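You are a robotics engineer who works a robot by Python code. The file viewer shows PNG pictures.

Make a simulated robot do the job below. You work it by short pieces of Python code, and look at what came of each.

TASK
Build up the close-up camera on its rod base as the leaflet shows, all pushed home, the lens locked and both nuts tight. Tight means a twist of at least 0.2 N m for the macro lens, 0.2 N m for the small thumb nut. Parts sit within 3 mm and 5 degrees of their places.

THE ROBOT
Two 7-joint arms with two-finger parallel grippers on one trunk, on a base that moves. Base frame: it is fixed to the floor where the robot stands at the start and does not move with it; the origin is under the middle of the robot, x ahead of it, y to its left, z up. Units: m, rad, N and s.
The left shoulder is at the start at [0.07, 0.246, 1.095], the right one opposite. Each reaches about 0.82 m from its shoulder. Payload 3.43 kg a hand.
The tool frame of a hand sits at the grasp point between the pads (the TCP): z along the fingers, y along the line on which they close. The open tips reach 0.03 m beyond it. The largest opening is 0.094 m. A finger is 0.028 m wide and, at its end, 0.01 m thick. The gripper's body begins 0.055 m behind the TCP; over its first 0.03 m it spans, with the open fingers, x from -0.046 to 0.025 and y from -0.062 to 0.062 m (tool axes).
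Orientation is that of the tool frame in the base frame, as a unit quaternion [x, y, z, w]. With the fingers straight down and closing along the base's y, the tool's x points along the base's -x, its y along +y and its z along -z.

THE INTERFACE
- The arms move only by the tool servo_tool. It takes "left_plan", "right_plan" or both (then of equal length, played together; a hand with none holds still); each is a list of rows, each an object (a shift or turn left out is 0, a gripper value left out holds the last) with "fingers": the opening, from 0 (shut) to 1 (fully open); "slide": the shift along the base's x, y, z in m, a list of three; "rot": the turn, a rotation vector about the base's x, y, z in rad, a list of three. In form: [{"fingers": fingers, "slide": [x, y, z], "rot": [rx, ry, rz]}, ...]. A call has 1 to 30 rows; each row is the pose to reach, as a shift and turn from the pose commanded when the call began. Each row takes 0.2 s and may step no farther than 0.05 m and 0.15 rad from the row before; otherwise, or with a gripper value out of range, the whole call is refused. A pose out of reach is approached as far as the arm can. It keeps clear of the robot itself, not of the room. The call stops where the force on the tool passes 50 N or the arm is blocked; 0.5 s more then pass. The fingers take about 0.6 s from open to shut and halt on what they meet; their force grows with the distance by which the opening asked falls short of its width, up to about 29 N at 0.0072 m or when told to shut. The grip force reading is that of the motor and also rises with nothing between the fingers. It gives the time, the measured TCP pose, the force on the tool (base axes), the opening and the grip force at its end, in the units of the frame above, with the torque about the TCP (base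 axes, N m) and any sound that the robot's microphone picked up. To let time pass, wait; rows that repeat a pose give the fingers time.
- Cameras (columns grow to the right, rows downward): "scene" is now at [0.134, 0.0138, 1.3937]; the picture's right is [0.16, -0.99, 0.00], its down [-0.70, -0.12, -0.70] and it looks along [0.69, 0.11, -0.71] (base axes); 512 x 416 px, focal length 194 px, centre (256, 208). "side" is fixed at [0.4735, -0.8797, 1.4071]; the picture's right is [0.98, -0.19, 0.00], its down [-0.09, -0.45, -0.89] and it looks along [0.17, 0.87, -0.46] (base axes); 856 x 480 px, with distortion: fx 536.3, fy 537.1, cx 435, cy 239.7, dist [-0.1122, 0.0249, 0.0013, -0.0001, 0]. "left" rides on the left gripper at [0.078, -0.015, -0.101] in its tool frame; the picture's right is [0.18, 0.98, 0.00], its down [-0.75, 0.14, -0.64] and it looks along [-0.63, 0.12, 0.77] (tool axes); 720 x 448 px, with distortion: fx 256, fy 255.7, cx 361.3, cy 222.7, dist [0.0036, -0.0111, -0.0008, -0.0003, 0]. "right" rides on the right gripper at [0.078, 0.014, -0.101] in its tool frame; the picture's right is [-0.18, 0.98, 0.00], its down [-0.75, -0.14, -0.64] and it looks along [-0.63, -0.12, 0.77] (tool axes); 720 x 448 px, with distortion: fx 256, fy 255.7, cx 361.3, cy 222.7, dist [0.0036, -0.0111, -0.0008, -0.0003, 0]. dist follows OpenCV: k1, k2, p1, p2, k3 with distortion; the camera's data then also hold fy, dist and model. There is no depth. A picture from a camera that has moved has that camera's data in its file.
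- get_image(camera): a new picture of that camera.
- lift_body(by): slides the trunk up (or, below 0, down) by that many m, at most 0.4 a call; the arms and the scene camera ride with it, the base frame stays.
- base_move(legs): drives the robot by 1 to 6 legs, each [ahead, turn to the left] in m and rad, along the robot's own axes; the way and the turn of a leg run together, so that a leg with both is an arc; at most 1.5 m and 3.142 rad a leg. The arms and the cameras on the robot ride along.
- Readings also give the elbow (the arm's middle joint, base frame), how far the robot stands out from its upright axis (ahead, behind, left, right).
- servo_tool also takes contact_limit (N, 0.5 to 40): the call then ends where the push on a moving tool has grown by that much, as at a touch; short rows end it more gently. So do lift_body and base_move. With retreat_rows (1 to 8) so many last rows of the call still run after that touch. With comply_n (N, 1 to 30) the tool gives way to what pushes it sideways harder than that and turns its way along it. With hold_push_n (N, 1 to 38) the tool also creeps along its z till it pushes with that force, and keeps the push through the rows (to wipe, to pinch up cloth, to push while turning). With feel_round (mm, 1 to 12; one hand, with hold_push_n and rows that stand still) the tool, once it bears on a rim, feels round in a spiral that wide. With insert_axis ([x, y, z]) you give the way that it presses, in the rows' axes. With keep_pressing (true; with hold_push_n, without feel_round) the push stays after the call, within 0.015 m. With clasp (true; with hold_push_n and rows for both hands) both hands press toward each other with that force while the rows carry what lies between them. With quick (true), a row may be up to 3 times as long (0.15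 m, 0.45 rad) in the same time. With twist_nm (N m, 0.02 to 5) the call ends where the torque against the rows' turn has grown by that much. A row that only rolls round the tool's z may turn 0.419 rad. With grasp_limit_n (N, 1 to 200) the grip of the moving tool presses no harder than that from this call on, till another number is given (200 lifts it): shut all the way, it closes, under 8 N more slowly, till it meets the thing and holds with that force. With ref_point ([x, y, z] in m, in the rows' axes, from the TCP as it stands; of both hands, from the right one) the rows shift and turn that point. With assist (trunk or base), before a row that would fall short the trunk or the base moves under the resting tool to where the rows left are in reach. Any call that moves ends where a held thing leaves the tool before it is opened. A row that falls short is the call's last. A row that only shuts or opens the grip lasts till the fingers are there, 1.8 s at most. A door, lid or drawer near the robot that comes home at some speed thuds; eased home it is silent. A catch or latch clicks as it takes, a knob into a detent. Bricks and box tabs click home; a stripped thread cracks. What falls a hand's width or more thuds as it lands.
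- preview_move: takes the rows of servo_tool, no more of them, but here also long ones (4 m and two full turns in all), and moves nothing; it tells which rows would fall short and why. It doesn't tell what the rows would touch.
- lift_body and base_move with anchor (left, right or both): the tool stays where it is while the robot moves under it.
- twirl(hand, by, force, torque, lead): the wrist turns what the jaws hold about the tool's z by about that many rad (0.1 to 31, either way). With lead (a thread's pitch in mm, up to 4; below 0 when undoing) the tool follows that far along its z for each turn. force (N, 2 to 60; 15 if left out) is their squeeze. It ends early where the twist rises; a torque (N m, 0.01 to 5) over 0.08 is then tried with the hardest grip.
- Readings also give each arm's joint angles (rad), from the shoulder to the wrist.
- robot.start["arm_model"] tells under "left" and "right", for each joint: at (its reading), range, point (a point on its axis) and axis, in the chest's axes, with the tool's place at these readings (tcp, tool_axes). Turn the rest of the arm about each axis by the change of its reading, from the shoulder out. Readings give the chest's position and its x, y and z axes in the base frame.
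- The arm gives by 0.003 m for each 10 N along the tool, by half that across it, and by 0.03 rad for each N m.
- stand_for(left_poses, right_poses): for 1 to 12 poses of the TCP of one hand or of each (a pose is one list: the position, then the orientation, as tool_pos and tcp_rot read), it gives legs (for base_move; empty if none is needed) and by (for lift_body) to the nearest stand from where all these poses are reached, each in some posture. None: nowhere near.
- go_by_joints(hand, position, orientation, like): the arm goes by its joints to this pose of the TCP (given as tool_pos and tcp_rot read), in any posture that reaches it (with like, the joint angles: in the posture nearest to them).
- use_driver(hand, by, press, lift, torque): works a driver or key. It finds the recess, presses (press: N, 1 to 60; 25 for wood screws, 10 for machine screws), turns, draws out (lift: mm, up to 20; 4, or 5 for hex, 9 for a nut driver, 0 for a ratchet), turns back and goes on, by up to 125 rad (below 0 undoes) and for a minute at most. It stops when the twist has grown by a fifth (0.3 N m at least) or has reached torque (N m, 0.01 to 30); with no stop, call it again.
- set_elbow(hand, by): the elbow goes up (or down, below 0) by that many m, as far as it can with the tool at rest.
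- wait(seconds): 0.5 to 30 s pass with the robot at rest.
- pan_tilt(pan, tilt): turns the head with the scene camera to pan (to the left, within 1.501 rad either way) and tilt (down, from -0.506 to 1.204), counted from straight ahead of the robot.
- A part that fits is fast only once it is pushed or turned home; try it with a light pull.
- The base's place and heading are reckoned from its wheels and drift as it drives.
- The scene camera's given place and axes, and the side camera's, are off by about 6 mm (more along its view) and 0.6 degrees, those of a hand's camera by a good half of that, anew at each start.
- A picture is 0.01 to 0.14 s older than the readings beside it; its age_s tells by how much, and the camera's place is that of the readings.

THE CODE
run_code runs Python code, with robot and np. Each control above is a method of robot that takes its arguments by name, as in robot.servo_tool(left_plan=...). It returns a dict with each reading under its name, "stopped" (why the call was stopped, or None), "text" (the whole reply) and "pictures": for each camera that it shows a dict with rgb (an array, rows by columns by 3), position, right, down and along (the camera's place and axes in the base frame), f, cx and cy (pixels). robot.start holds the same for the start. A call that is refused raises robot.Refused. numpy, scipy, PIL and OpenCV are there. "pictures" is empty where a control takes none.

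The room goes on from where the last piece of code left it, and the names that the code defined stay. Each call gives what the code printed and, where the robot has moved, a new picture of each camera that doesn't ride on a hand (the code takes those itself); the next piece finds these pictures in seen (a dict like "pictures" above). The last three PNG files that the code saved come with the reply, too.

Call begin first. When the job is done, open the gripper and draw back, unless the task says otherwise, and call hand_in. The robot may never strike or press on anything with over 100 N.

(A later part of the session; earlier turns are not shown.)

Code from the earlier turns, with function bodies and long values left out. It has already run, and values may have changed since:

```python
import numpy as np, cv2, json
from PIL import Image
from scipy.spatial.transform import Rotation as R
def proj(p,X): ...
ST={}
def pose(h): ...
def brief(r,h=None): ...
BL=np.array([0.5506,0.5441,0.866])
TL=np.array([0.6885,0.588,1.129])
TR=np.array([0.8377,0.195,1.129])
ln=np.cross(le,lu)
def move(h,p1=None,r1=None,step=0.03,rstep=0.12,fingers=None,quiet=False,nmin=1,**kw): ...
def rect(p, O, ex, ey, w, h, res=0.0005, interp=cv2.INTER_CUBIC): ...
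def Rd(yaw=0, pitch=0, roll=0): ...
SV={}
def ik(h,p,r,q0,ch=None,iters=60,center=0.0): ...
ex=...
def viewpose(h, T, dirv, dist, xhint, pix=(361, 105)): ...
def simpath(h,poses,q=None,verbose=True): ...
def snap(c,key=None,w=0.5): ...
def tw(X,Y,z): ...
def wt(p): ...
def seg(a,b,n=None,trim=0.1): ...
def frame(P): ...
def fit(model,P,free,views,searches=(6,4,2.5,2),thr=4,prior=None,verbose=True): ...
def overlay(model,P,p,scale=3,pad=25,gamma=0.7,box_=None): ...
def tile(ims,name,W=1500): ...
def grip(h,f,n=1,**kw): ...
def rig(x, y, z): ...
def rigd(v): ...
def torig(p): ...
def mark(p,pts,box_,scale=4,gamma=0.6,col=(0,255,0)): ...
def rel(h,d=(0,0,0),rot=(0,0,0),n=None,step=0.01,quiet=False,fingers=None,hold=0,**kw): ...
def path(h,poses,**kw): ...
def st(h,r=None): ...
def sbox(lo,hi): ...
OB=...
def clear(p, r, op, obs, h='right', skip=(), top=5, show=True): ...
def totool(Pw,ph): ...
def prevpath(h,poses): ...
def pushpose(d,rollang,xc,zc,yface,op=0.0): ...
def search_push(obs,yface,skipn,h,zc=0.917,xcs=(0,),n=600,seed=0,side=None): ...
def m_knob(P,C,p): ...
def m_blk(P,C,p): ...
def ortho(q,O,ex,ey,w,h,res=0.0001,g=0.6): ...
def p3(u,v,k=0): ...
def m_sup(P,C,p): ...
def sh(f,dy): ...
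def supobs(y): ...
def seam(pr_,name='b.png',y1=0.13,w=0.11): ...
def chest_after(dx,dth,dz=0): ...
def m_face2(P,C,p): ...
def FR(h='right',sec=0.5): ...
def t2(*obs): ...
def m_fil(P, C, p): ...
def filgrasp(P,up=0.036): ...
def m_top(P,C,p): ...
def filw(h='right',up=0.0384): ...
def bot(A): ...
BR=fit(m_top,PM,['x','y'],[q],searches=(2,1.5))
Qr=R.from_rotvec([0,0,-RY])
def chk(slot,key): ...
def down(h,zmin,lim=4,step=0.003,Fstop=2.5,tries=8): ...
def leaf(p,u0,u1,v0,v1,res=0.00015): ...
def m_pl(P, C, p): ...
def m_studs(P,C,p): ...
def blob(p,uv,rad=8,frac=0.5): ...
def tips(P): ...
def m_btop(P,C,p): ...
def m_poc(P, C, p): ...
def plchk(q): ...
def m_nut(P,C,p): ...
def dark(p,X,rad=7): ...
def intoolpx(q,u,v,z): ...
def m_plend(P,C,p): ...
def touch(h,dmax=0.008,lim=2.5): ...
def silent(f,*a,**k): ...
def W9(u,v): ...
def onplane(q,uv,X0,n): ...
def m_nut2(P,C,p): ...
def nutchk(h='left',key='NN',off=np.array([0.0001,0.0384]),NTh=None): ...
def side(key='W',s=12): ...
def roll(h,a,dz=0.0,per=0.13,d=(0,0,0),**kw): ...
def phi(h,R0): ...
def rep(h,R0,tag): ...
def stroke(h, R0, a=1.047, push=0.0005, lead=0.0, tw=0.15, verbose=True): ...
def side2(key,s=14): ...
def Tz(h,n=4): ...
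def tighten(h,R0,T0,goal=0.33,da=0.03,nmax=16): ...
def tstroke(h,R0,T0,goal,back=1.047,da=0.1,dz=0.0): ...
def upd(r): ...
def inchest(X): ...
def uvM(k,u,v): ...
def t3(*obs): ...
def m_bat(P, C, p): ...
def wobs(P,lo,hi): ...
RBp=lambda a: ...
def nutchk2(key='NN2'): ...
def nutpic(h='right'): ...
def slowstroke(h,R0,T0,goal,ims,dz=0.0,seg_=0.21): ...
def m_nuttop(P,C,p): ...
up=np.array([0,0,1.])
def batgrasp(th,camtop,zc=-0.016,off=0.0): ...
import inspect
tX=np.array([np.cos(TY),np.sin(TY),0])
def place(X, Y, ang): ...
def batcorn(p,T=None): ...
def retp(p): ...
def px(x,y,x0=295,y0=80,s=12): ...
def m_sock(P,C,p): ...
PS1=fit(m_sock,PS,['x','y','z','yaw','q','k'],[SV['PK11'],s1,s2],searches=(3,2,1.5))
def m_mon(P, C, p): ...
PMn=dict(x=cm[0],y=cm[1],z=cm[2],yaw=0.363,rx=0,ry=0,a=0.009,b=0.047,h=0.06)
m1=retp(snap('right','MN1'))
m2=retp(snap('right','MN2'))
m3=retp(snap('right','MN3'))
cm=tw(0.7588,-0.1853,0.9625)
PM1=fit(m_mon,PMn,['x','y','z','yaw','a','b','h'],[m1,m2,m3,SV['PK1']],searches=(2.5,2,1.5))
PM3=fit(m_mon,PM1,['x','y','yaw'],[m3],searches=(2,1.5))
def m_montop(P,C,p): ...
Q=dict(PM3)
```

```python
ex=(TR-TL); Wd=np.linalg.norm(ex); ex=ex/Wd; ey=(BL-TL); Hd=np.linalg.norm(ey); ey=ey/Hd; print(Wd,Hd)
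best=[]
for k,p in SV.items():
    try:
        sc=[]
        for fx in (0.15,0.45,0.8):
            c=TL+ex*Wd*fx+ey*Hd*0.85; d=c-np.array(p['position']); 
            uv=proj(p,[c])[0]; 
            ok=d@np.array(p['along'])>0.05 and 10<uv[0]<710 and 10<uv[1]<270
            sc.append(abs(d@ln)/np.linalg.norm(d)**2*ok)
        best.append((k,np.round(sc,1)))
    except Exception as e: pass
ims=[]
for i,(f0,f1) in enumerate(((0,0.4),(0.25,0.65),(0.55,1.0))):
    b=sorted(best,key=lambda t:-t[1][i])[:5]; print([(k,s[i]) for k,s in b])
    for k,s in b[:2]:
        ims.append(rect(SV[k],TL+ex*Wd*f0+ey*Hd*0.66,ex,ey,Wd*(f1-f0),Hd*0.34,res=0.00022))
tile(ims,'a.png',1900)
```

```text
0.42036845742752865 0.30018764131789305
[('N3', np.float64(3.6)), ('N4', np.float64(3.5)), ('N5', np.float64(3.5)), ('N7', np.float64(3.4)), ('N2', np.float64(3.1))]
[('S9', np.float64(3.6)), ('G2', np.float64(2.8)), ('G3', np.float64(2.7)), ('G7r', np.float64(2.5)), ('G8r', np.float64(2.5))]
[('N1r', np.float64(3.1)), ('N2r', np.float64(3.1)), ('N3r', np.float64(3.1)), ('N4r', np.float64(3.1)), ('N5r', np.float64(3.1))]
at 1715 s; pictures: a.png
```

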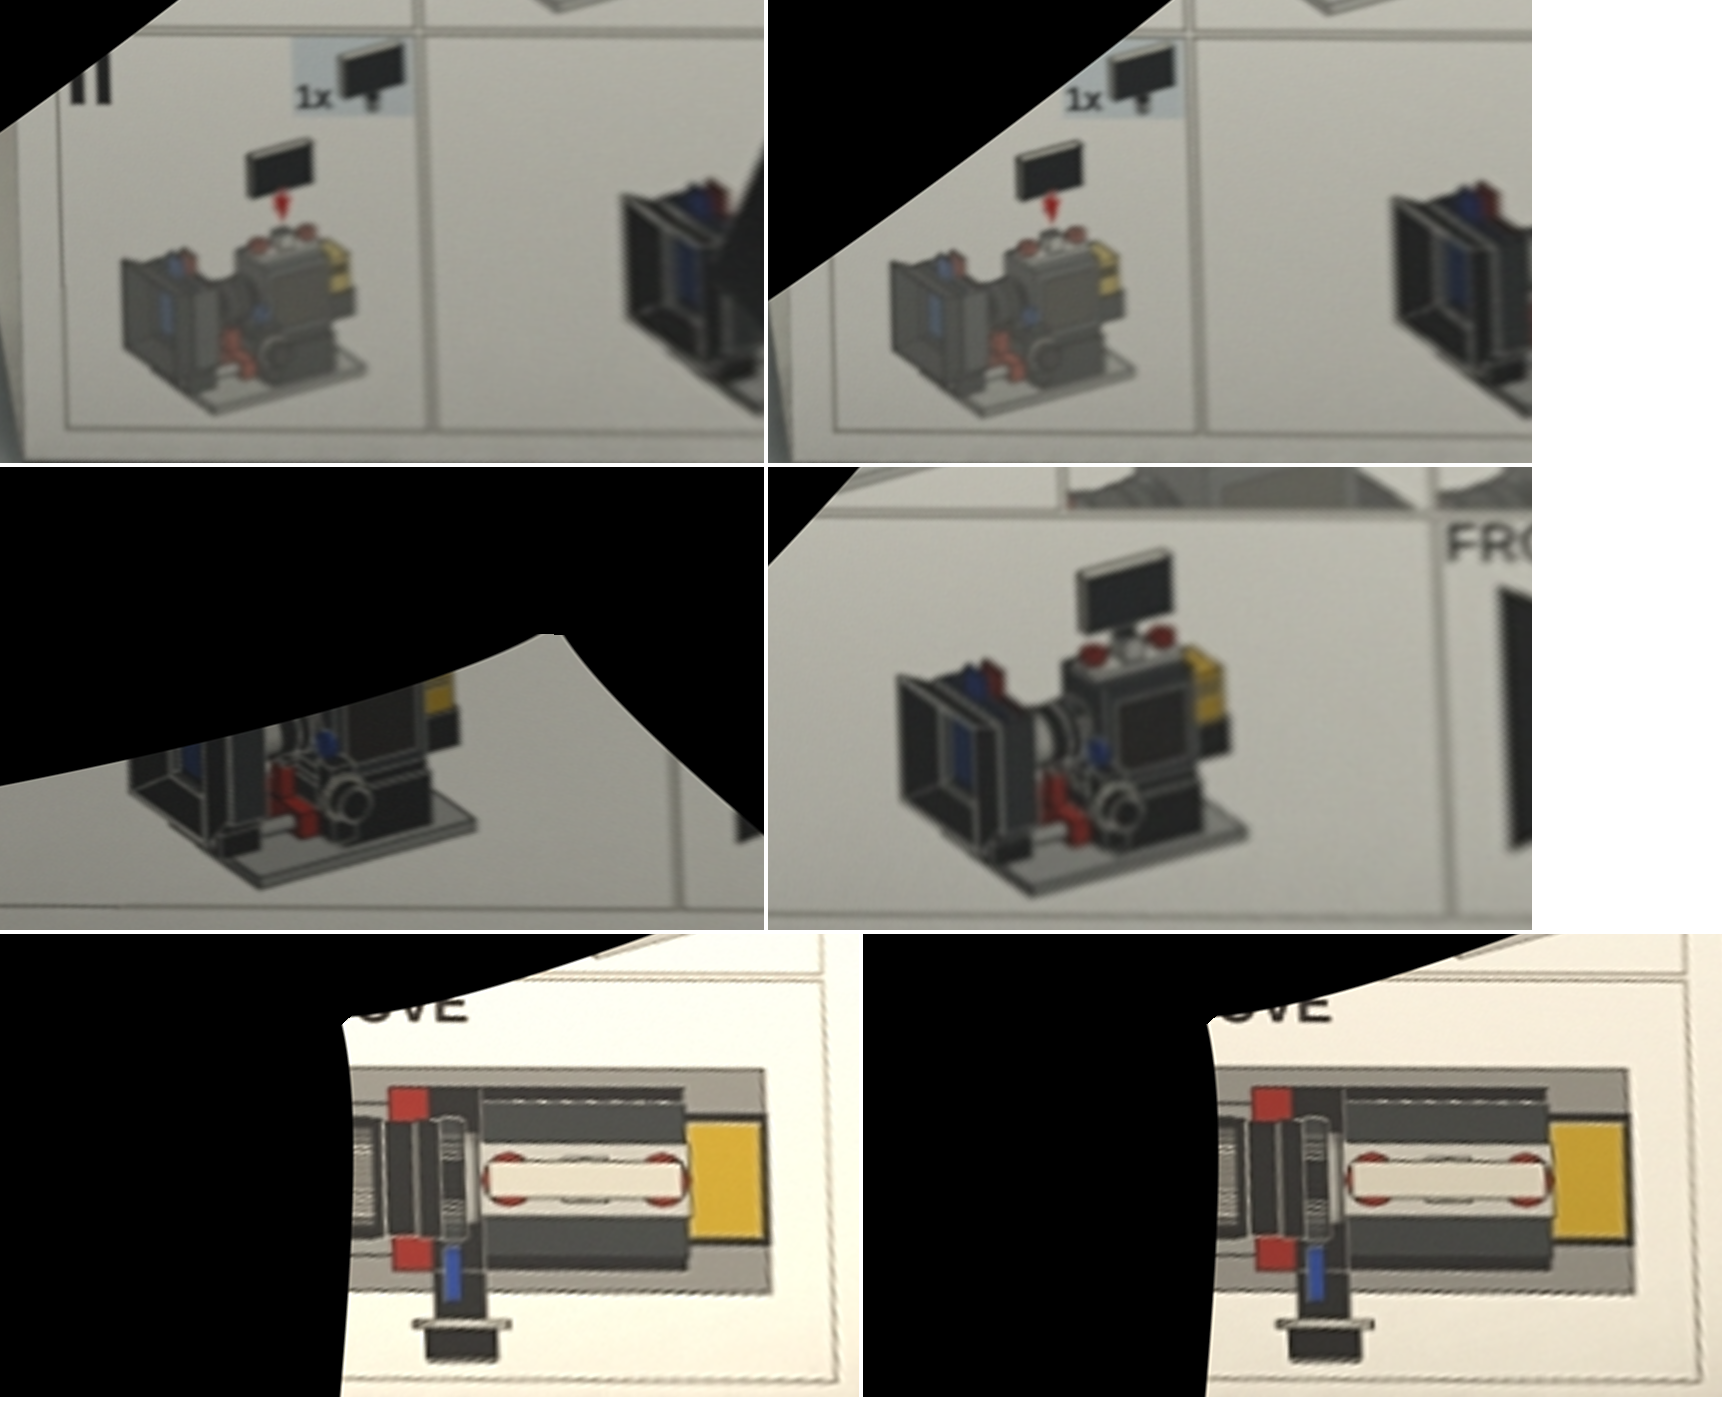

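```python
om=np.array([0.7772,0.0782,0.9625]); RMo=Rd(0.361+np.pi/2,0)
PM4=dict(PM1); PM4.update(x=om[0],y=om[1],yaw=0.361,a=0.0086,b=0.0478)
move('right',om+up*0.05,RMo,fingers=0.045/0.094,step=0.01,quiet=True)
r=move('right',om+up*0.0075,RMo,contact_limit=3,step=0.003)
m4=retp(snap('right','MN4'))
Q1=fit(m_montop,PM4,['x','y','z','yaw'],[m4],searches=(3,2,1.5))
T_=totool(Q1,m4); print(T_['x'],T_['y'],T_['z'],T_['R0'].as_matrix().round(3))
Image.fromarray(overlay(m_mon,Q1,m4,scale=5,box_=(270,50,450,290))).save('a.png')
```

```text
t=1719.5 stop=None
  right p=[0.7794, 0.0762, 0.9695] q=[0.823, -0.568, 0.0, 0.0] F=[-0.1, 0.4, -0.5] T=[-0.01, -0.01, 0.01] op=0.0447 g=0.1 j=[1.525, 0.887, 1.457, 1.304, -1.04, -1.703, -0.41]
  >> right joints allow a turn about the tool's z of: [3.491, -2.618]
n [39] mad 0.10 x=0.7762(0.1) y=0.0766(0.2) z=0.9661(0.6) yaw=0.3650(3.0)
-0.0015629773018386768 0.002196079560753634 0.0042074255561978845 [[-0.003 -1.    -0.002]
 [-1.     0.003  0.001]
 [-0.001  0.002 -1.   ]]
at 1720 s; pictures: scene, side, a.png
```

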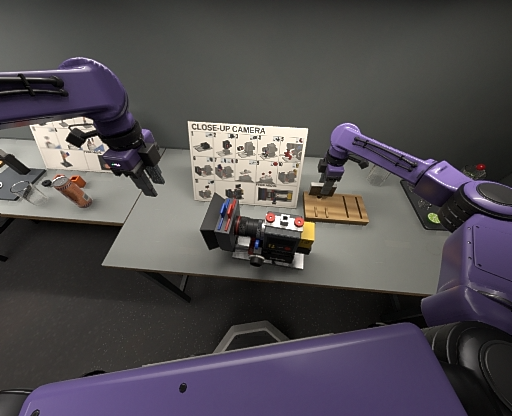

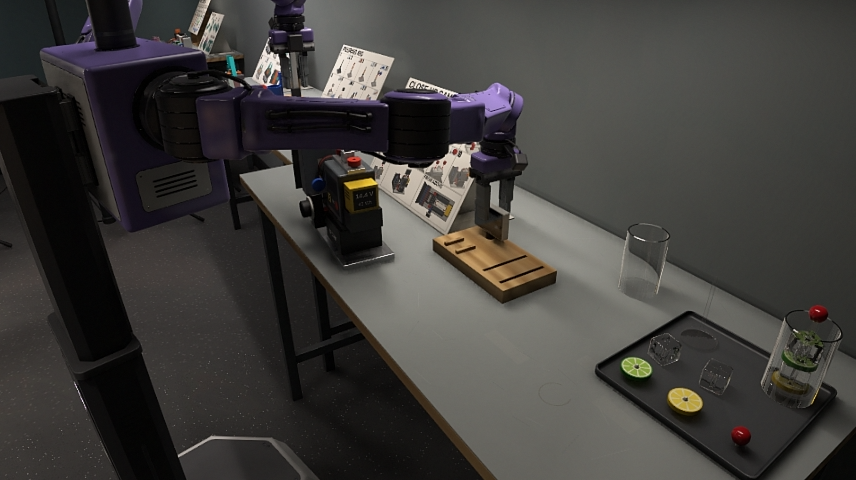

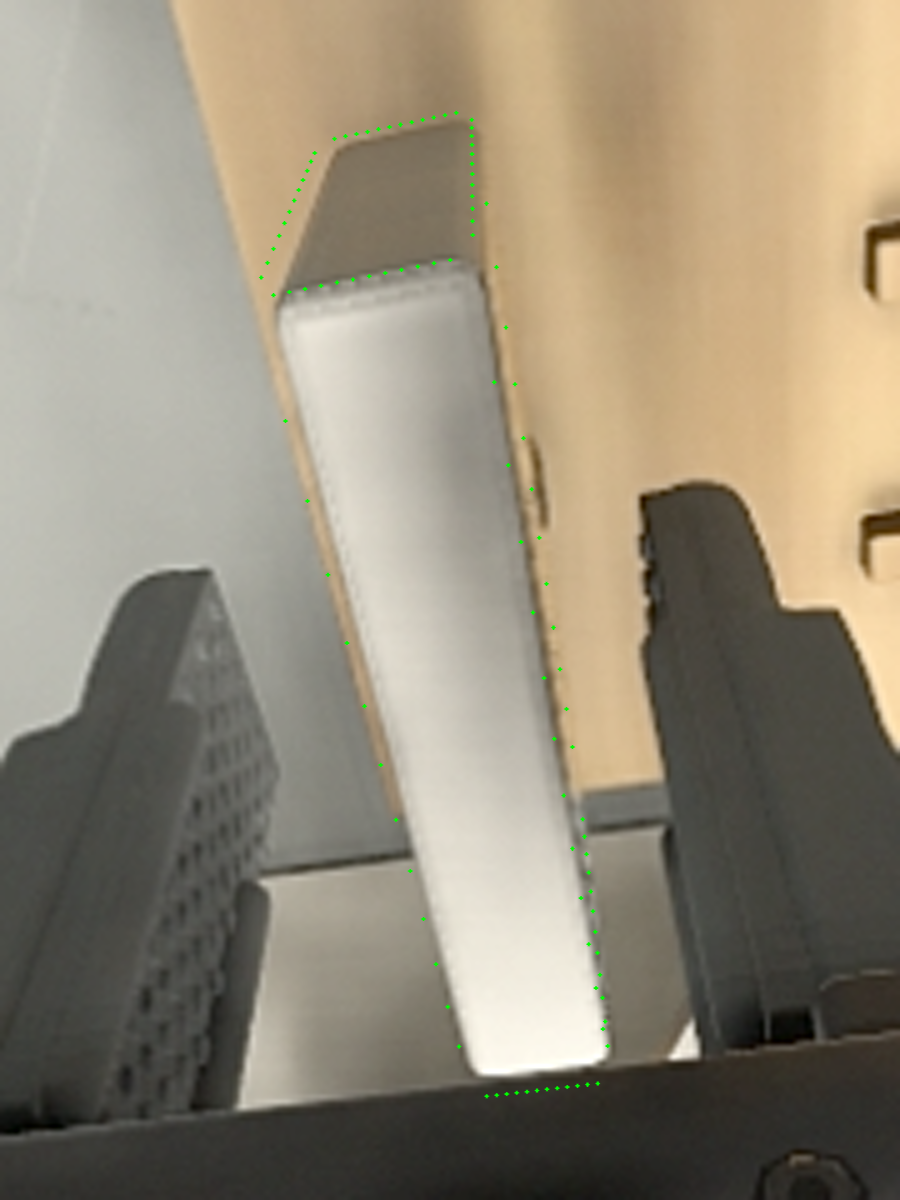

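```python
Q0=dict(PM4); c_=om-tX*0.0012; Q0.update(x=c_[0],y=c_[1])
Q1=fit(m_montop,Q0,['x','y','yaw'],[m4],searches=(2,1.5))
T_=totool(Q1,m4); print(T_['x'],T_['y'],T_['z'])
d=m4['tq'].apply([T_['x'],T_['y'],0]); d[2]=0
rel('right',d,n=3,quiet=True)
m5=retp(snap('right','MN5'))
Q1=fit(m_montop,Q1,['x','y','yaw'],[m5],searches=(3,2,1.5))
T_=totool(Q1,m5); print(T_['x'],T_['y'],T_['z'],T_['R0'].as_matrix().round(3))
if abs(T_['y'])<0.0015:
    grip('right',0.024/0.094); r=grip('right',0,grasp_limit_n=8); brief(r,'right'); print(FR('right'))
    r=grip('right',0,n=3,grasp_limit_n=200); brief(r,'right'); print(FR('right'))
m6=retp(snap('right','MN6'))
tile([overlay(m_mon,Q1,p,scale=4,box_=(270,50,450,290)) for p in (m5,m6)],'a.png')
```

```text
n [46] mad 0.16 x=0.7755(0.1) y=0.0773(0.1) yaw=0.3565(2.6)
-0.0024333895528016107 0.0025997645468624686 0.007806714104134206
n [48] mad 0.16 x=0.7767(0.1) y=0.0783(0.1) yaw=0.3547(2.2)
-0.00024708016087391965 0.0008465514087277002 0.007836558882188142 [[ 0.007 -1.    -0.003]
 [-1.    -0.007 -0.002]
 [ 0.002  0.003 -1.   ]]
t=1723.0 stop=None
  right p=[0.7766, 0.0777, 0.9695] q=[0.823, -0.569, 0.0, 0.0] F=[0.4, -0.2, -0.5] T=[0.04, 0.03, -0.02] op=0.018 g=8.7 j=[1.529, 0.888, 1.452, 1.318, -1.04, -1.698, -0.401]
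  >> right joints allow a turn about the tool's z of: [3.491, -2.618]
(array([-0.4946,  0.4531, -0.7   ]), array([ 0.0247,  0.0137, -0.02  ]))
t=1724.1 stop=None
  right p=[0.7759, 0.0789, 0.9692] q=[0.823, -0.569, -0.001, 0.001] F=[-0.5, -0.9, -0.2] T=[-0.04, -0.01, 0.02] op=0.0172 g=29.2 j=[1.529, 0.885, 1.45, 1.314, -1.04, -1.7, -0.4]
  >> right joints allow a turn about the tool's z of: [3.491, -2.618]
(array([ 0.1236,  0.0687, -0.8   ]), array([-0.0481,  0.0137, -0.03  ]))
at 1725 s; pictures: scene, side, a.png
```

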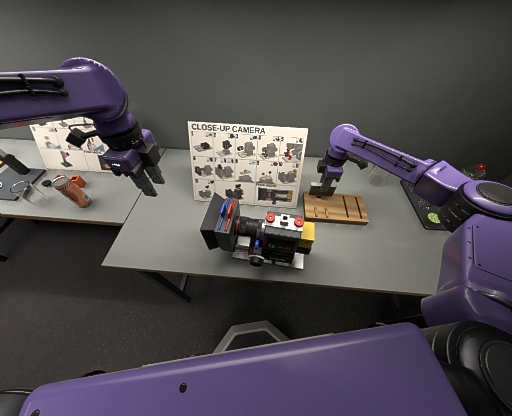

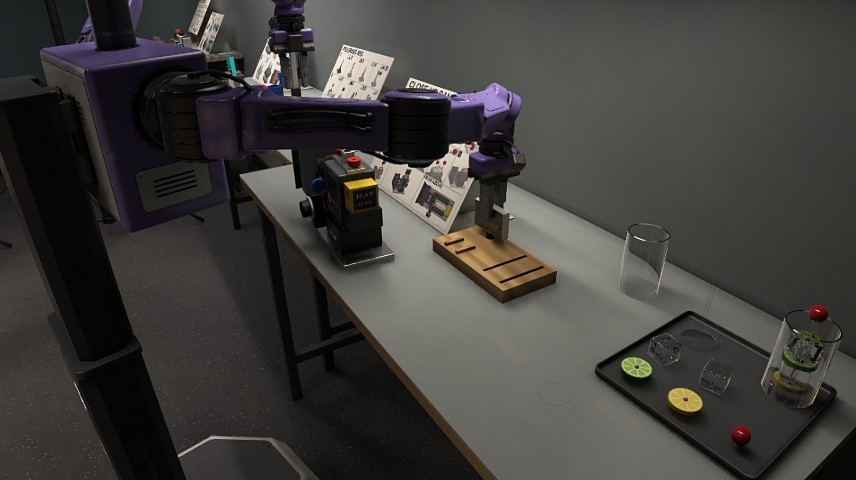

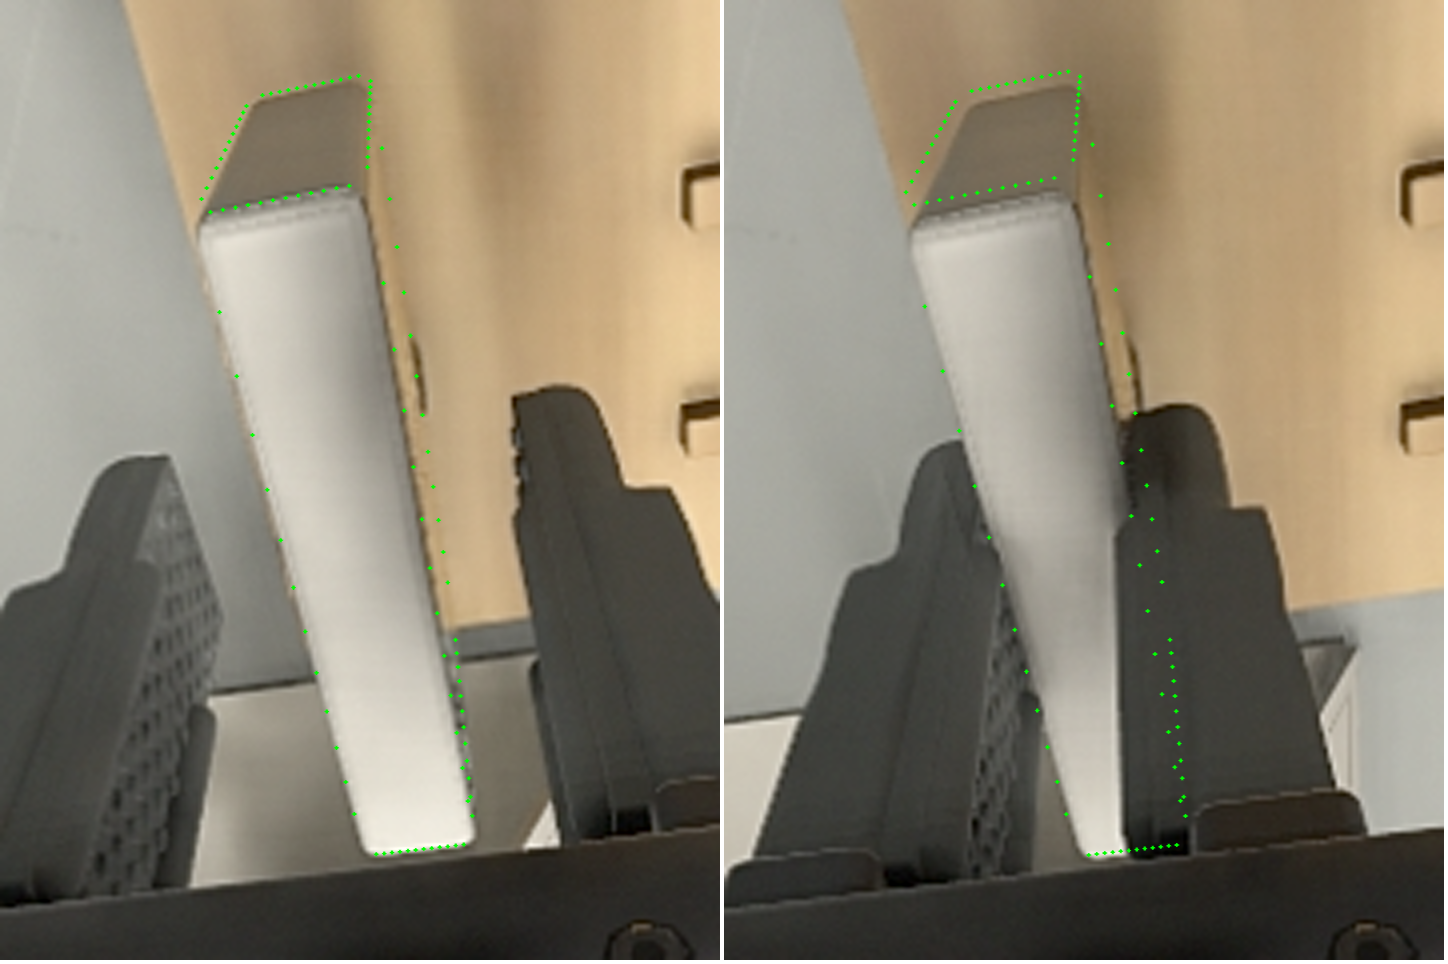

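```python
r=rel('right',[0,0,0.015],step=0.001,contact_limit=5); print(FR('right'))
if not r['stopped']:
    r=rel('right',[0,0,0.035],step=0.003,contact_limit=5); print(FR('right',1))
m7=retp(snap('right','MN7'))
sd_=snap('side',w=0)
tile([mark(m7,[],(270,50,450,290),4,0.7),mark(sd_,[],(440,140,560,270),8,0.6)],'a.png',1800)
```

```text
t=1728.5 stop=None
  right p=[0.7755, 0.0783, 0.9841] q=[0.823, -0.569, -0.001, 0.0] F=[-0.9, -0.3, -2.0] T=[-0.03, 0.05, -0.01] op=0.0171 g=29.5 j=[1.56, 0.892, 1.445, 1.323, -1.011, -1.733, -0.386]
  >> right joints allow a turn about the tool's z of: [3.491, -2.618]
   rig [ 0.2494 -0.1382  0.9841] Frig [-0.9 -0.  -2. ]
(array([-0.4531, -0.4946, -1.4   ]), array([-0.0055,  0.0536,  0.03  ]))
t=1732.1 stop=None
  right p=[0.7774, 0.0794, 1.0202] q=[0.823, -0.569, -0.001, 0.0] F=[-1.0, 0.9, -1.7] T=[-0.01, 0.02, -0.04] op=0.0171 g=28.8 j=[1.613, 0.901, 1.473, 1.337, -0.951, -1.831, -0.337]
  >> right joints allow a turn about the tool's z of: [3.491, -2.793]
   rig [ 0.2515 -0.1377  1.0202] Frig [-0.7  1.1 -1.7]
(array([-0.7555, -0.0964, -1.7   ]), array([0.0124, 0.0069, 0.02  ]))
at 1734 s; pictures: scene, side, a.png
```

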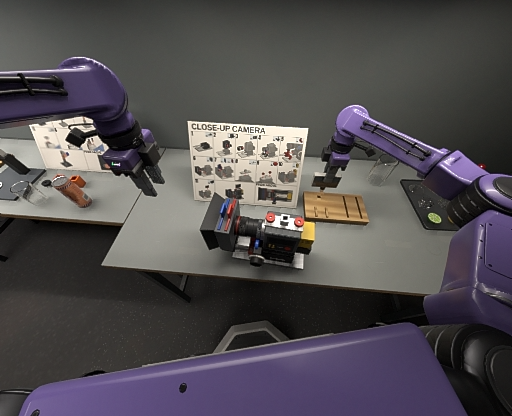

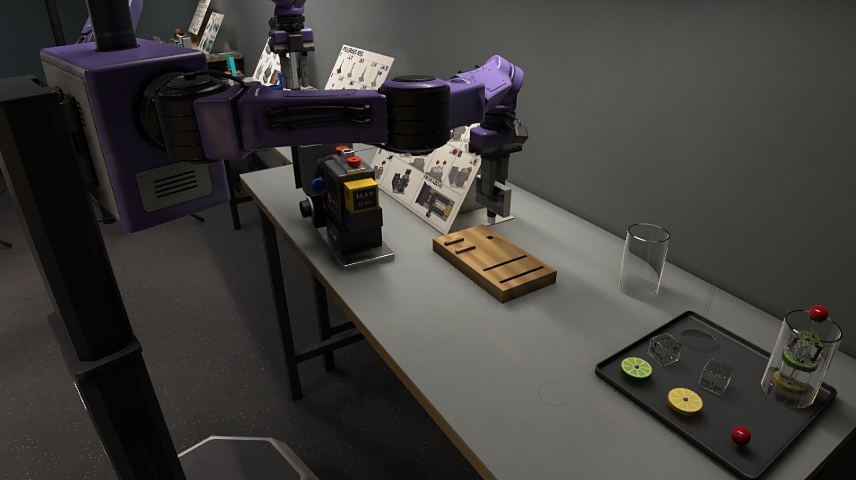

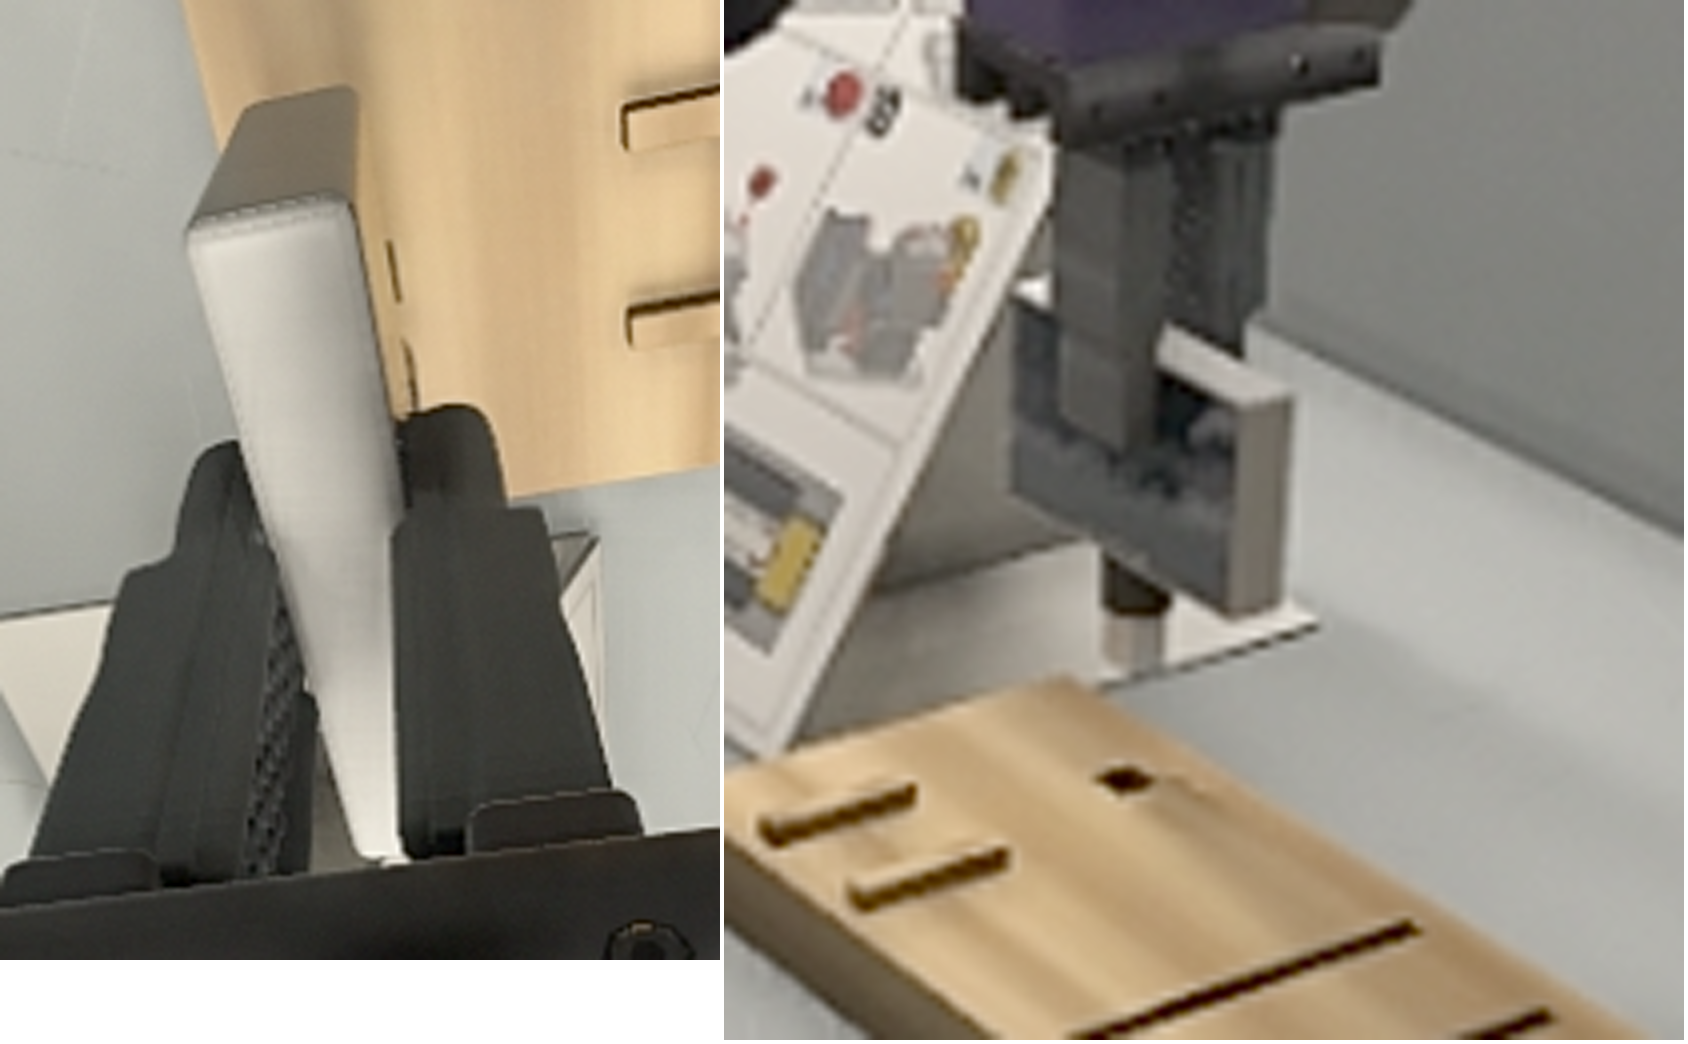

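```python
RS=Rd(0.248+np.pi/2,0); sk=frame(PS1)[0]
prevpath('right',[(tw(0.72,-0.19,1.22),RMo),(sk+up*0.145,RS),(sk+up*0.08,RS)])
p0,r0=pose('right')
path('right',[(tw(0.74,-0.195,1.10),RMo),(tw(0.68,-0.195,1.22),RMo),(sk+up*0.145,RS),(sk+up*0.125,RS)],step=0.015)
print(OB.keys())
```

```text
every row is in reach
t=1742.3 stop=None
  right p=[0.4974, 0.1462, 1.2024] q=[0.789, -0.615, -0.001, 0.0] F=[-0.1, 0.6, -1.3] T=[-0.04, 0.0, -0.04] op=0.0171 g=28.9 j=[2.213, 0.801, 1.403, 2.03, -0.37, -2.018, 0.649]
  >> right joints allow a turn about the tool's z of: [2.967, -4.363]
   elbow [0.5475, -0.1874, 1.3509] rig [0.0006 0.0034 1.2024]
dict_keys(['table', 'plate', 'block', 'body', 'pocket', 'studF', 'studB', 'mount', 'lens', 'rodN', 'rodF', 'leaf'])
at 1742 s; pictures: scene, side
```

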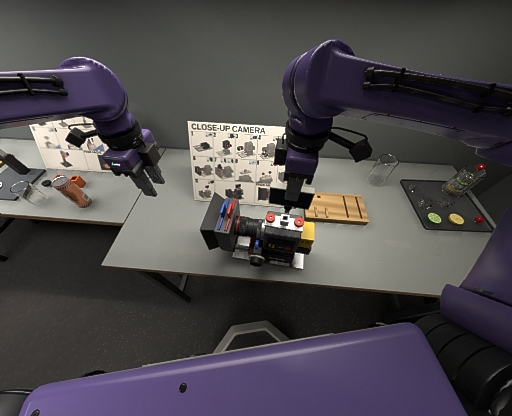

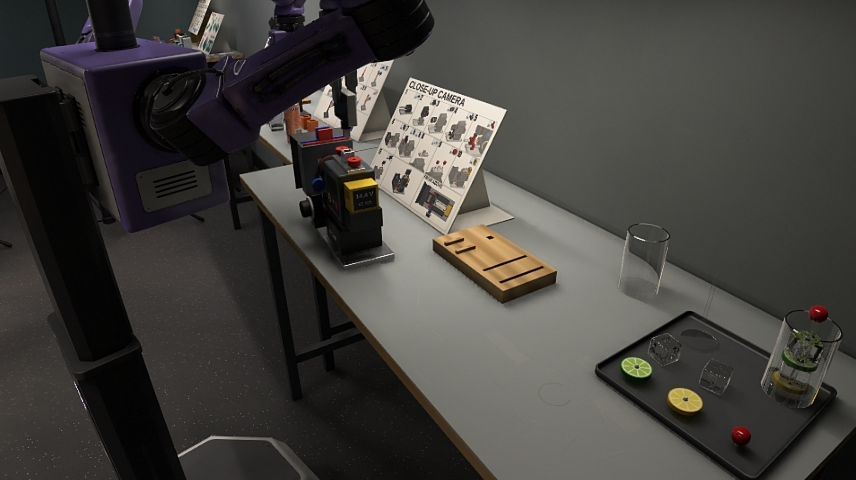

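```python
OBV=dict(table=sbox([-0.09,-1,0.5],[0.6,0.5,0.862]),body=sbox([-0.06,-0.1,0.86],[0.06,0.06,1.08]),ff=sbox([-0.11,0.04,0.86],[0.06,0.12,1.02]),
 matte=sbox([-0.075,0.11,0.86],[0.075,0.235,1.09]),mon=sbox([-0.012,-0.05,1.08],[0.012,0.055,1.2]),rh=sbox([-0.065,-0.11,1.2],[0.065,0.06,1.5]),rf=sbox([-0.03,-0.02,1.12],[0.03,0.025,1.25]),leaf=OB['leaf'])
def clr(p,r,op=0.03,h='left',show=False): return clear(torig(p),Qr*r,op,OBV,h,show=show)
q0=np.array(ST['left_joint angles']); pl0,rl0=pose('left'); res=[]
for az in (2.8,2.5,2.2,1.57,1.0,0.7):
  for el in (0.3,):
    dv=rigd([np.cos(az)*np.cos(el),np.sin(az)*np.cos(el),np.sin(el)])
    for dist in (0.17,0.21):
      for pix in ((640,200),(600,130),(100,200),(130,130),(360,60),(650,300),(80,330)):
        for k in range(12):
            a=k*np.pi/6; e1=np.cross(dv,up); e1/=np.linalg.norm(e1); e2=np.cross(e1,dv)
            p,r=viewpose('left',sk+up*0.005,dv,dist,np.cos(a)*e1+np.sin(a)*e2,pix)
            if r.apply([0,0,1])[2]>-0.6: continue
            c=clr(p,r)
            if c<0.035: continue
            q,e,m,pts=ik('left',p,r,q0,iters=30,center=0.01)
            if e<0.002 and m>0.15: res.append((az,dist,pix,k,round(c,3),round(m,2),round((r*rl0.inv()).magnitude(),2),p,r,q))
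for x in res: print(x[:7],torig(x[7]).round(3),(Qr*x[8]).apply([0,0,1]).round(2))
```

```text
(2.8, 0.21, (640, 200), 0, 0.035, np.float64(0.28), 0.35) [-0.152 -0.006  1.047] [ 0.32  0.04 -0.95]
(2.8, 0.21, (640, 200), 11, 0.039, np.float64(0.29), 0.45) [-0.151 -0.037  1.084] [ 0.19 -0.37 -0.91]
(2.8, 0.21, (600, 130), 0, 0.048, np.float64(0.27), 0.55) [-0.146 -0.016  1.059] [ 0.47 -0.07 -0.88]
(2.8, 0.21, (600, 130), 11, 0.043, np.float64(0.21), 0.59) [-0.142 -0.04   1.098] [ 0.36 -0.42 -0.83]
(2.5, 0.21, (640, 200), 11, 0.046, np.float64(0.21), 0.47) [-0.156  0.009  1.084] [ 0.07 -0.41 -0.91]
at 1742 s; pictures: none, as the robot has not moved
```

```python
pv,rv=res[2][7],res[2][8]
def slerp(r0,r1,k): return R.from_rotvec((r1*r0.inv()).as_rotvec()*k)*r0
LP_=[(rig(-0.10,0.24,1.17),slerp(rl0,rv,0.1)),(rig(-0.15,0.11,1.13),slerp(rl0,rv,0.5)),(pv,rv)]
simpath('left',LP_); prevpath('left',LP_)
a,ra=pl0,rl0
for b,rb in LP_:
    print([round(clr(a+(b-a)*k,slerp(ra,rb,k))*1000) for k in np.linspace(0,1,6)]); a,ra=b,rb
```

```text
[0.336 0.346 1.17 ] q [ 2.43  0.79  1.15  2.18 -0.48 -1.71 -0.15] m 0.33 e 0.000 leaf 0.319 zmin 1.137 elb [0.04 0.52 1.38]
[0.323 0.207 1.13 ] q [ 2.27  0.5   1.43  2.39 -0.81 -1.48  0.28] m 0.12 e 0.000 leaf 0.354 zmin 1.087 elb [0.13 0.49 1.39]
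[0.361 0.087 1.059] q [ 2.09 -0.06  1.42  2.24 -1.32 -1.49  0.71] m 0.13 e 0.000 leaf 0.331 zmin 1.005 elb [0.25 0.38 1.36]
left hand would fall short: row 3 (row 3: the arm would meet the robot's body; short by 0.033 m and 0.07 rad; the last pose is in reach with the trunk moved by -0.1 m; with assist the robot looks for a place from which the rows are in reach)
[97, 82, 68, 58, 52, 51]
[51, 45, 41, 39, 39, 43]
[43, 43, 49, 47, 40, 48]
at 1742 s; pictures: scene, side
```

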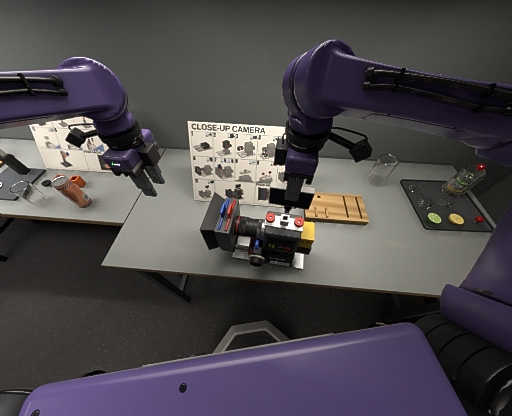

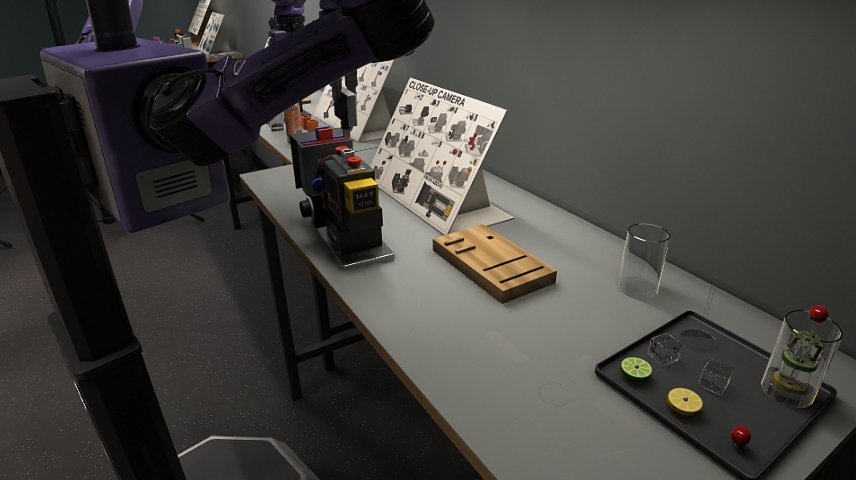

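```python
m8=retp(snap('right','MN8'))
Image.fromarray(overlay(m_sock,PS1,m8,scale=12,box_=(330,80,420,170),gamma=0.7)).save('a.png')
res=[]
for az in (2.3,2.1,1.57,1.1,0.9):
  for el in (0.38,):
    dv=rigd([np.cos(az)*np.cos(el),np.sin(az)*np.cos(el),np.sin(el)])
    for dist in (0.19,0.23):
      for pix in ((640,200),(560,110),(100,200),(160,110),(360,50),(650,300),(80,330)):
        for k in range(12):
            a=k*np.pi/6; e1=np.cross(dv,up); e1/=np.linalg.norm(e1); e2=np.cross(e1,dv)
            p,r=viewpose('left',sk+up*0.005,dv,dist,np.cos(a)*e1+np.sin(a)*e2,pix)
            if r.apply([0,0,1])[2]>-0.15 or (r*rl0.inv()).magnitude()>2.0: continue
            c=clr(p,r)
            if c<0.025: continue
            q,e,m,pts=ik('left',p,r,q0,iters=30,center=0.01)
            if e<0.002 and m>0.15: res.append((az,dist,pix,k,round(c,3),round(float(m),2),round((r*rl0.inv()).magnitude(),2),p,r,q))
for i,x in enumerate(res): print(i,x[:7],torig(x[7]).round(3),(Qr*x[8]).apply([0,0,1]).round(2),(Qr*x[8]).apply([1,0,0]).round(2))
```

```text
0 (2.3, 0.23, (640, 200), 11, 0.038, 0.21, 0.53) [-0.163  0.053  1.102] [-0.06 -0.36 -0.93] [ 0.35  0.86 -0.36]
1 (2.1, 0.23, (640, 200), 11, 0.032, 0.26, 0.68) [-0.15   0.084  1.102] [-0.13 -0.34 -0.93] [ 0.52  0.78 -0.36]
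2 (1.57, 0.23, (160, 110), 9, 0.026, 0.52, 1.04) [0.068 0.109 1.176] [ 0.56 -0.62 -0.54] [ 0.    0.66 -0.76]
3 (1.1, 0.23, (560, 110), 10, 0.028, 0.52, 1.5) [-0.02   0.137  1.161] [-0.7  -0.3  -0.65] [ 0.64  0.15 -0.76]
4 (1.1, 0.23, (160, 110), 7, 0.033, 0.33, 0.72) [0.13  0.09  1.098] [-0.18 -0.46 -0.87] [-0.51  0.8  -0.32]
5 (1.1, 0.23, (360, 50), 7, 0.035, 0.2, 1.25) [0.104 0.066 1.147] [-0.5  -0.77 -0.4 ] [-0.64  0.64 -0.42]
6 (0.9, 0.19, (100, 200), 7, 0.027, 0.2, 0.3) [0.127 0.046 1.067] [-0.1  -0.22 -0.97] [-0.18  0.96 -0.2 ]
7 (0.9, 0.23, (100, 200), 7, 0.043, 0.17, 0.3) [0.15  0.075 1.082] [-0.1  -0.22 -0.97] [-0.18  0.96 -0.2 ]
at 1743 s; pictures: scene, side, a.png
```

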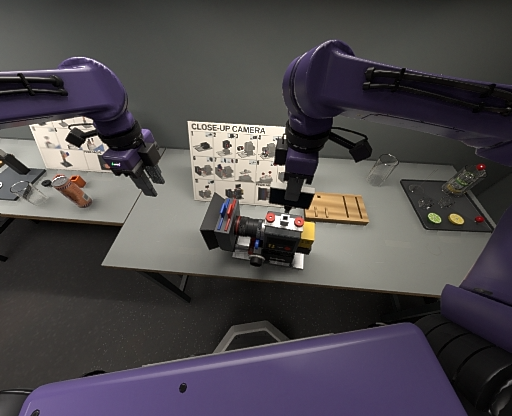

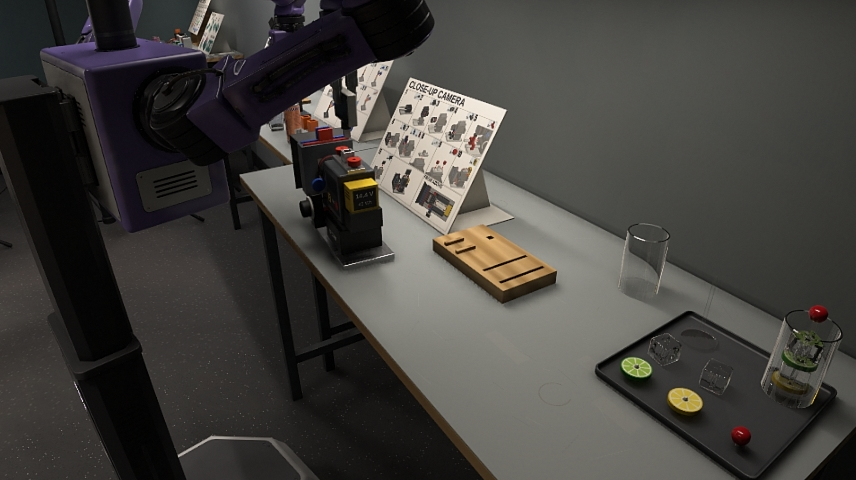

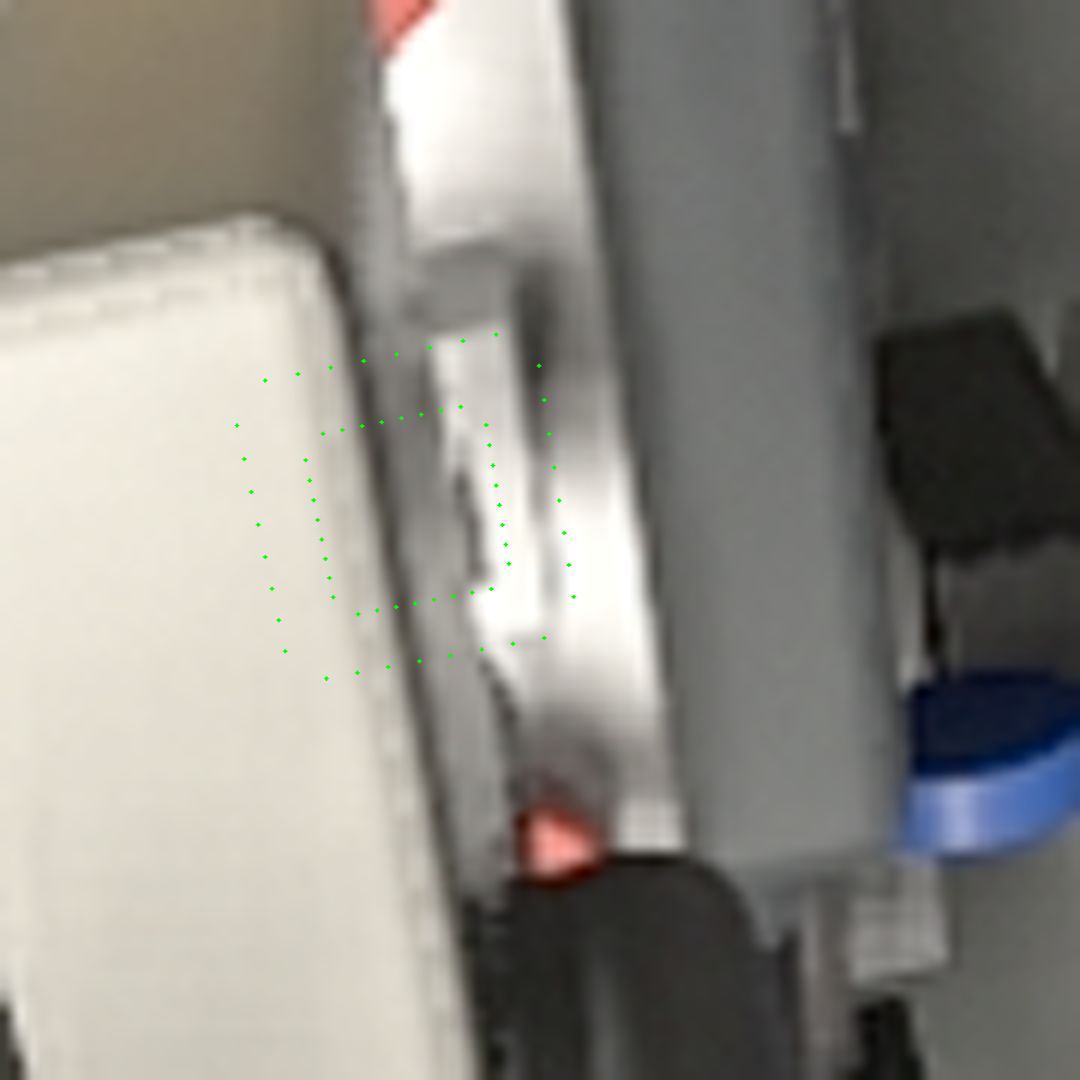

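```python
pA,rA=res[0][7],res[0][8]; pB,rB=res[4][7],res[4][8]
LA=[(rig(-0.10,0.24,1.17),slerp(rl0,rA,0.1)),(rig(-0.15,0.13,1.14),slerp(rl0,rA,0.6)),(pA,rA)]
LB=[(rig(0.08,0.22,1.18),slerp(rl0,rB,0.3)),(rig(0.125,0.12,1.14),slerp(rl0,rB,0.9)),(pB,rB)]
for L_ in (LA,LB):
    simpath('left',L_); prevpath('left',L_)
    a,ra=pl0,rl0
    for b,rb in L_:
        print([round(clr(a+(b-a)*k,slerp(ra,rb,k))*1000) for k in np.linspace(0,1,6)]); a,ra=b,rb
    clr(b,rb,show=True)
```

```text
[0.336 0.346 1.17 ] q [ 2.42  0.79  1.14  2.15 -0.43 -1.72 -0.2 ] m 0.36 e 0.000 leaf 0.319 zmin 1.139 elb [0.05 0.52 1.38]
[0.318 0.227 1.14 ] q [ 2.16  0.69  1.42  2.31 -0.56 -1.47 -0.15] m 0.20 e 0.000 leaf 0.356 zmin 1.106 elb [0.1  0.53 1.35]
[0.326 0.149 1.102] q [ 1.96  0.5   1.47  2.3  -0.79 -1.24 -0.19] m 0.20 e 0.000 leaf 0.357 zmin 1.065 elb [0.16 0.51 1.32]
every row is in reach
[97, 82, 68, 57, 51, 50]
[50, 44, 41, 42, 45, 42]
[42, 39, 39, 38, 37, 38]
   body/rh 37.8, wrist/rh 54.1, fingerP/ff 57.3, cam/matte 66.5, fingerP/body 70.8
[0.514 0.376 1.18 ] q [ 2.22  0.25  1.02  1.27 -0.15 -1.79 -0.39] m 0.47 e 0.000 leaf 0.170 zmin 1.143 elb [0.19 0.45 1.38]
[0.585 0.292 1.14 ] q [ 1.93  0.01  1.16  0.87 -0.   -1.8  -0.13] m 0.41 e 0.000 leaf 0.118 zmin 1.090 elb [0.26 0.41 1.31]
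[0.598 0.265 1.098] q [ 1.81 -0.03  1.24  0.83 -0.12 -1.72 -0.1 ] m 0.37 e 0.000 leaf 0.095 zmin 1.046 elb [0.28 0.41 1.28]
every row is in reach
[97, 80, 66, 58, 58, 59]
[59, 53, 45, 39, 35, 32]
[32, 27, 25, 27, 30, 33]
   fingerM/matte 32.8, fingerM/body 40.4, body/rh 43.2, cam/matte 50.8, fingerP/matte 57.4
at 1743 s; pictures: scene, side
```

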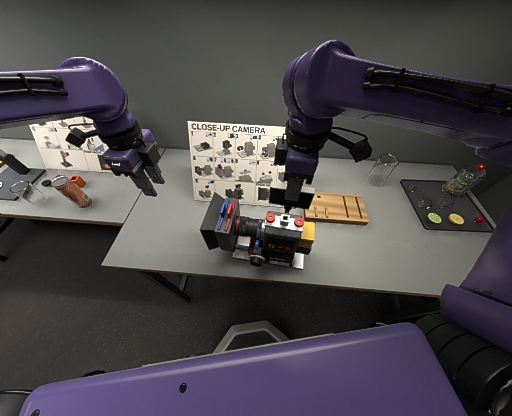

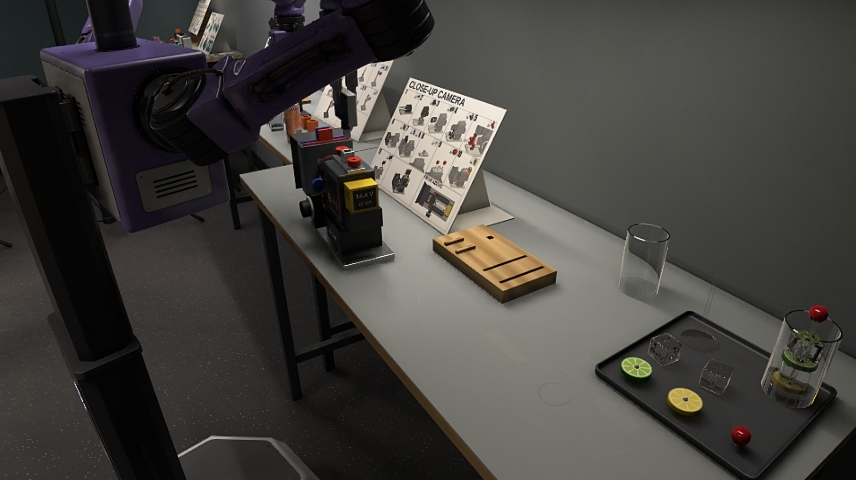

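```python
rel('right',[0,0,-0.012],step=0.002,contact_limit=3,quiet=True)
path('left',LA[:1],step=0.015)
path('left',LA[1:],step=0.005,contact_limit=4)
la=snap('left','ML1'); st('right')
u,v=proj(la,[sk+up*0.01])[0].astype(int); print(u,v)
a=overlay(m_sock,PS1,la,scale=10,box_=(u-50,v-50,min(u+50,720),v+50),gamma=0.7)
tile([mark(la,[],(0,0,720,448),1,0.7),a],'a.png',1900)
```

```text
t=1746.9 stop=None
  left p=[0.3338, 0.3455, 1.1697] q=[0.616, 0.787, -0.01, 0.011] F=[0.4, 0.1, -0.3] T=[0.04, 0.0, -0.03] op=0.0305 g=0.2 j=[2.738, 0.63, 0.817, 2.154, -0.309, -1.473, -0.466]
  >> left joints allow a turn about the tool's z of: [3.84, -3.665]
   elbow [0.0286, 0.4729, 1.4425] rig [-0.1021  0.24    1.1697]
t=1756.7 stop=None
  left p=[0.3266, 0.1479, 1.1018] q=[0.727, 0.661, -0.108, 0.152] F=[0.2, 0.2, -0.6] T=[0.0, -0.02, -0.01] op=0.0305 g=0.0 j=[2.443, 0.377, 1.129, 2.307, -0.468, -0.852, -0.613]
  >> left joints allow a turn about the tool's z of: [3.84, -4.538]
   elbow [0.1321, 0.4551, 1.4297] rig [-0.1632  0.0519  1.1018]
 right rig [0.0003 0.0033 1.1898] z [-0.002  0.003 -1.   ] x [-0.031 -1.    -0.003] F [-1.2  0.1 -1.4] T [-0.01 -0.02  0.  ] op 0.0171
628 199
at 1757 s; pictures: scene, side, a.png
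```

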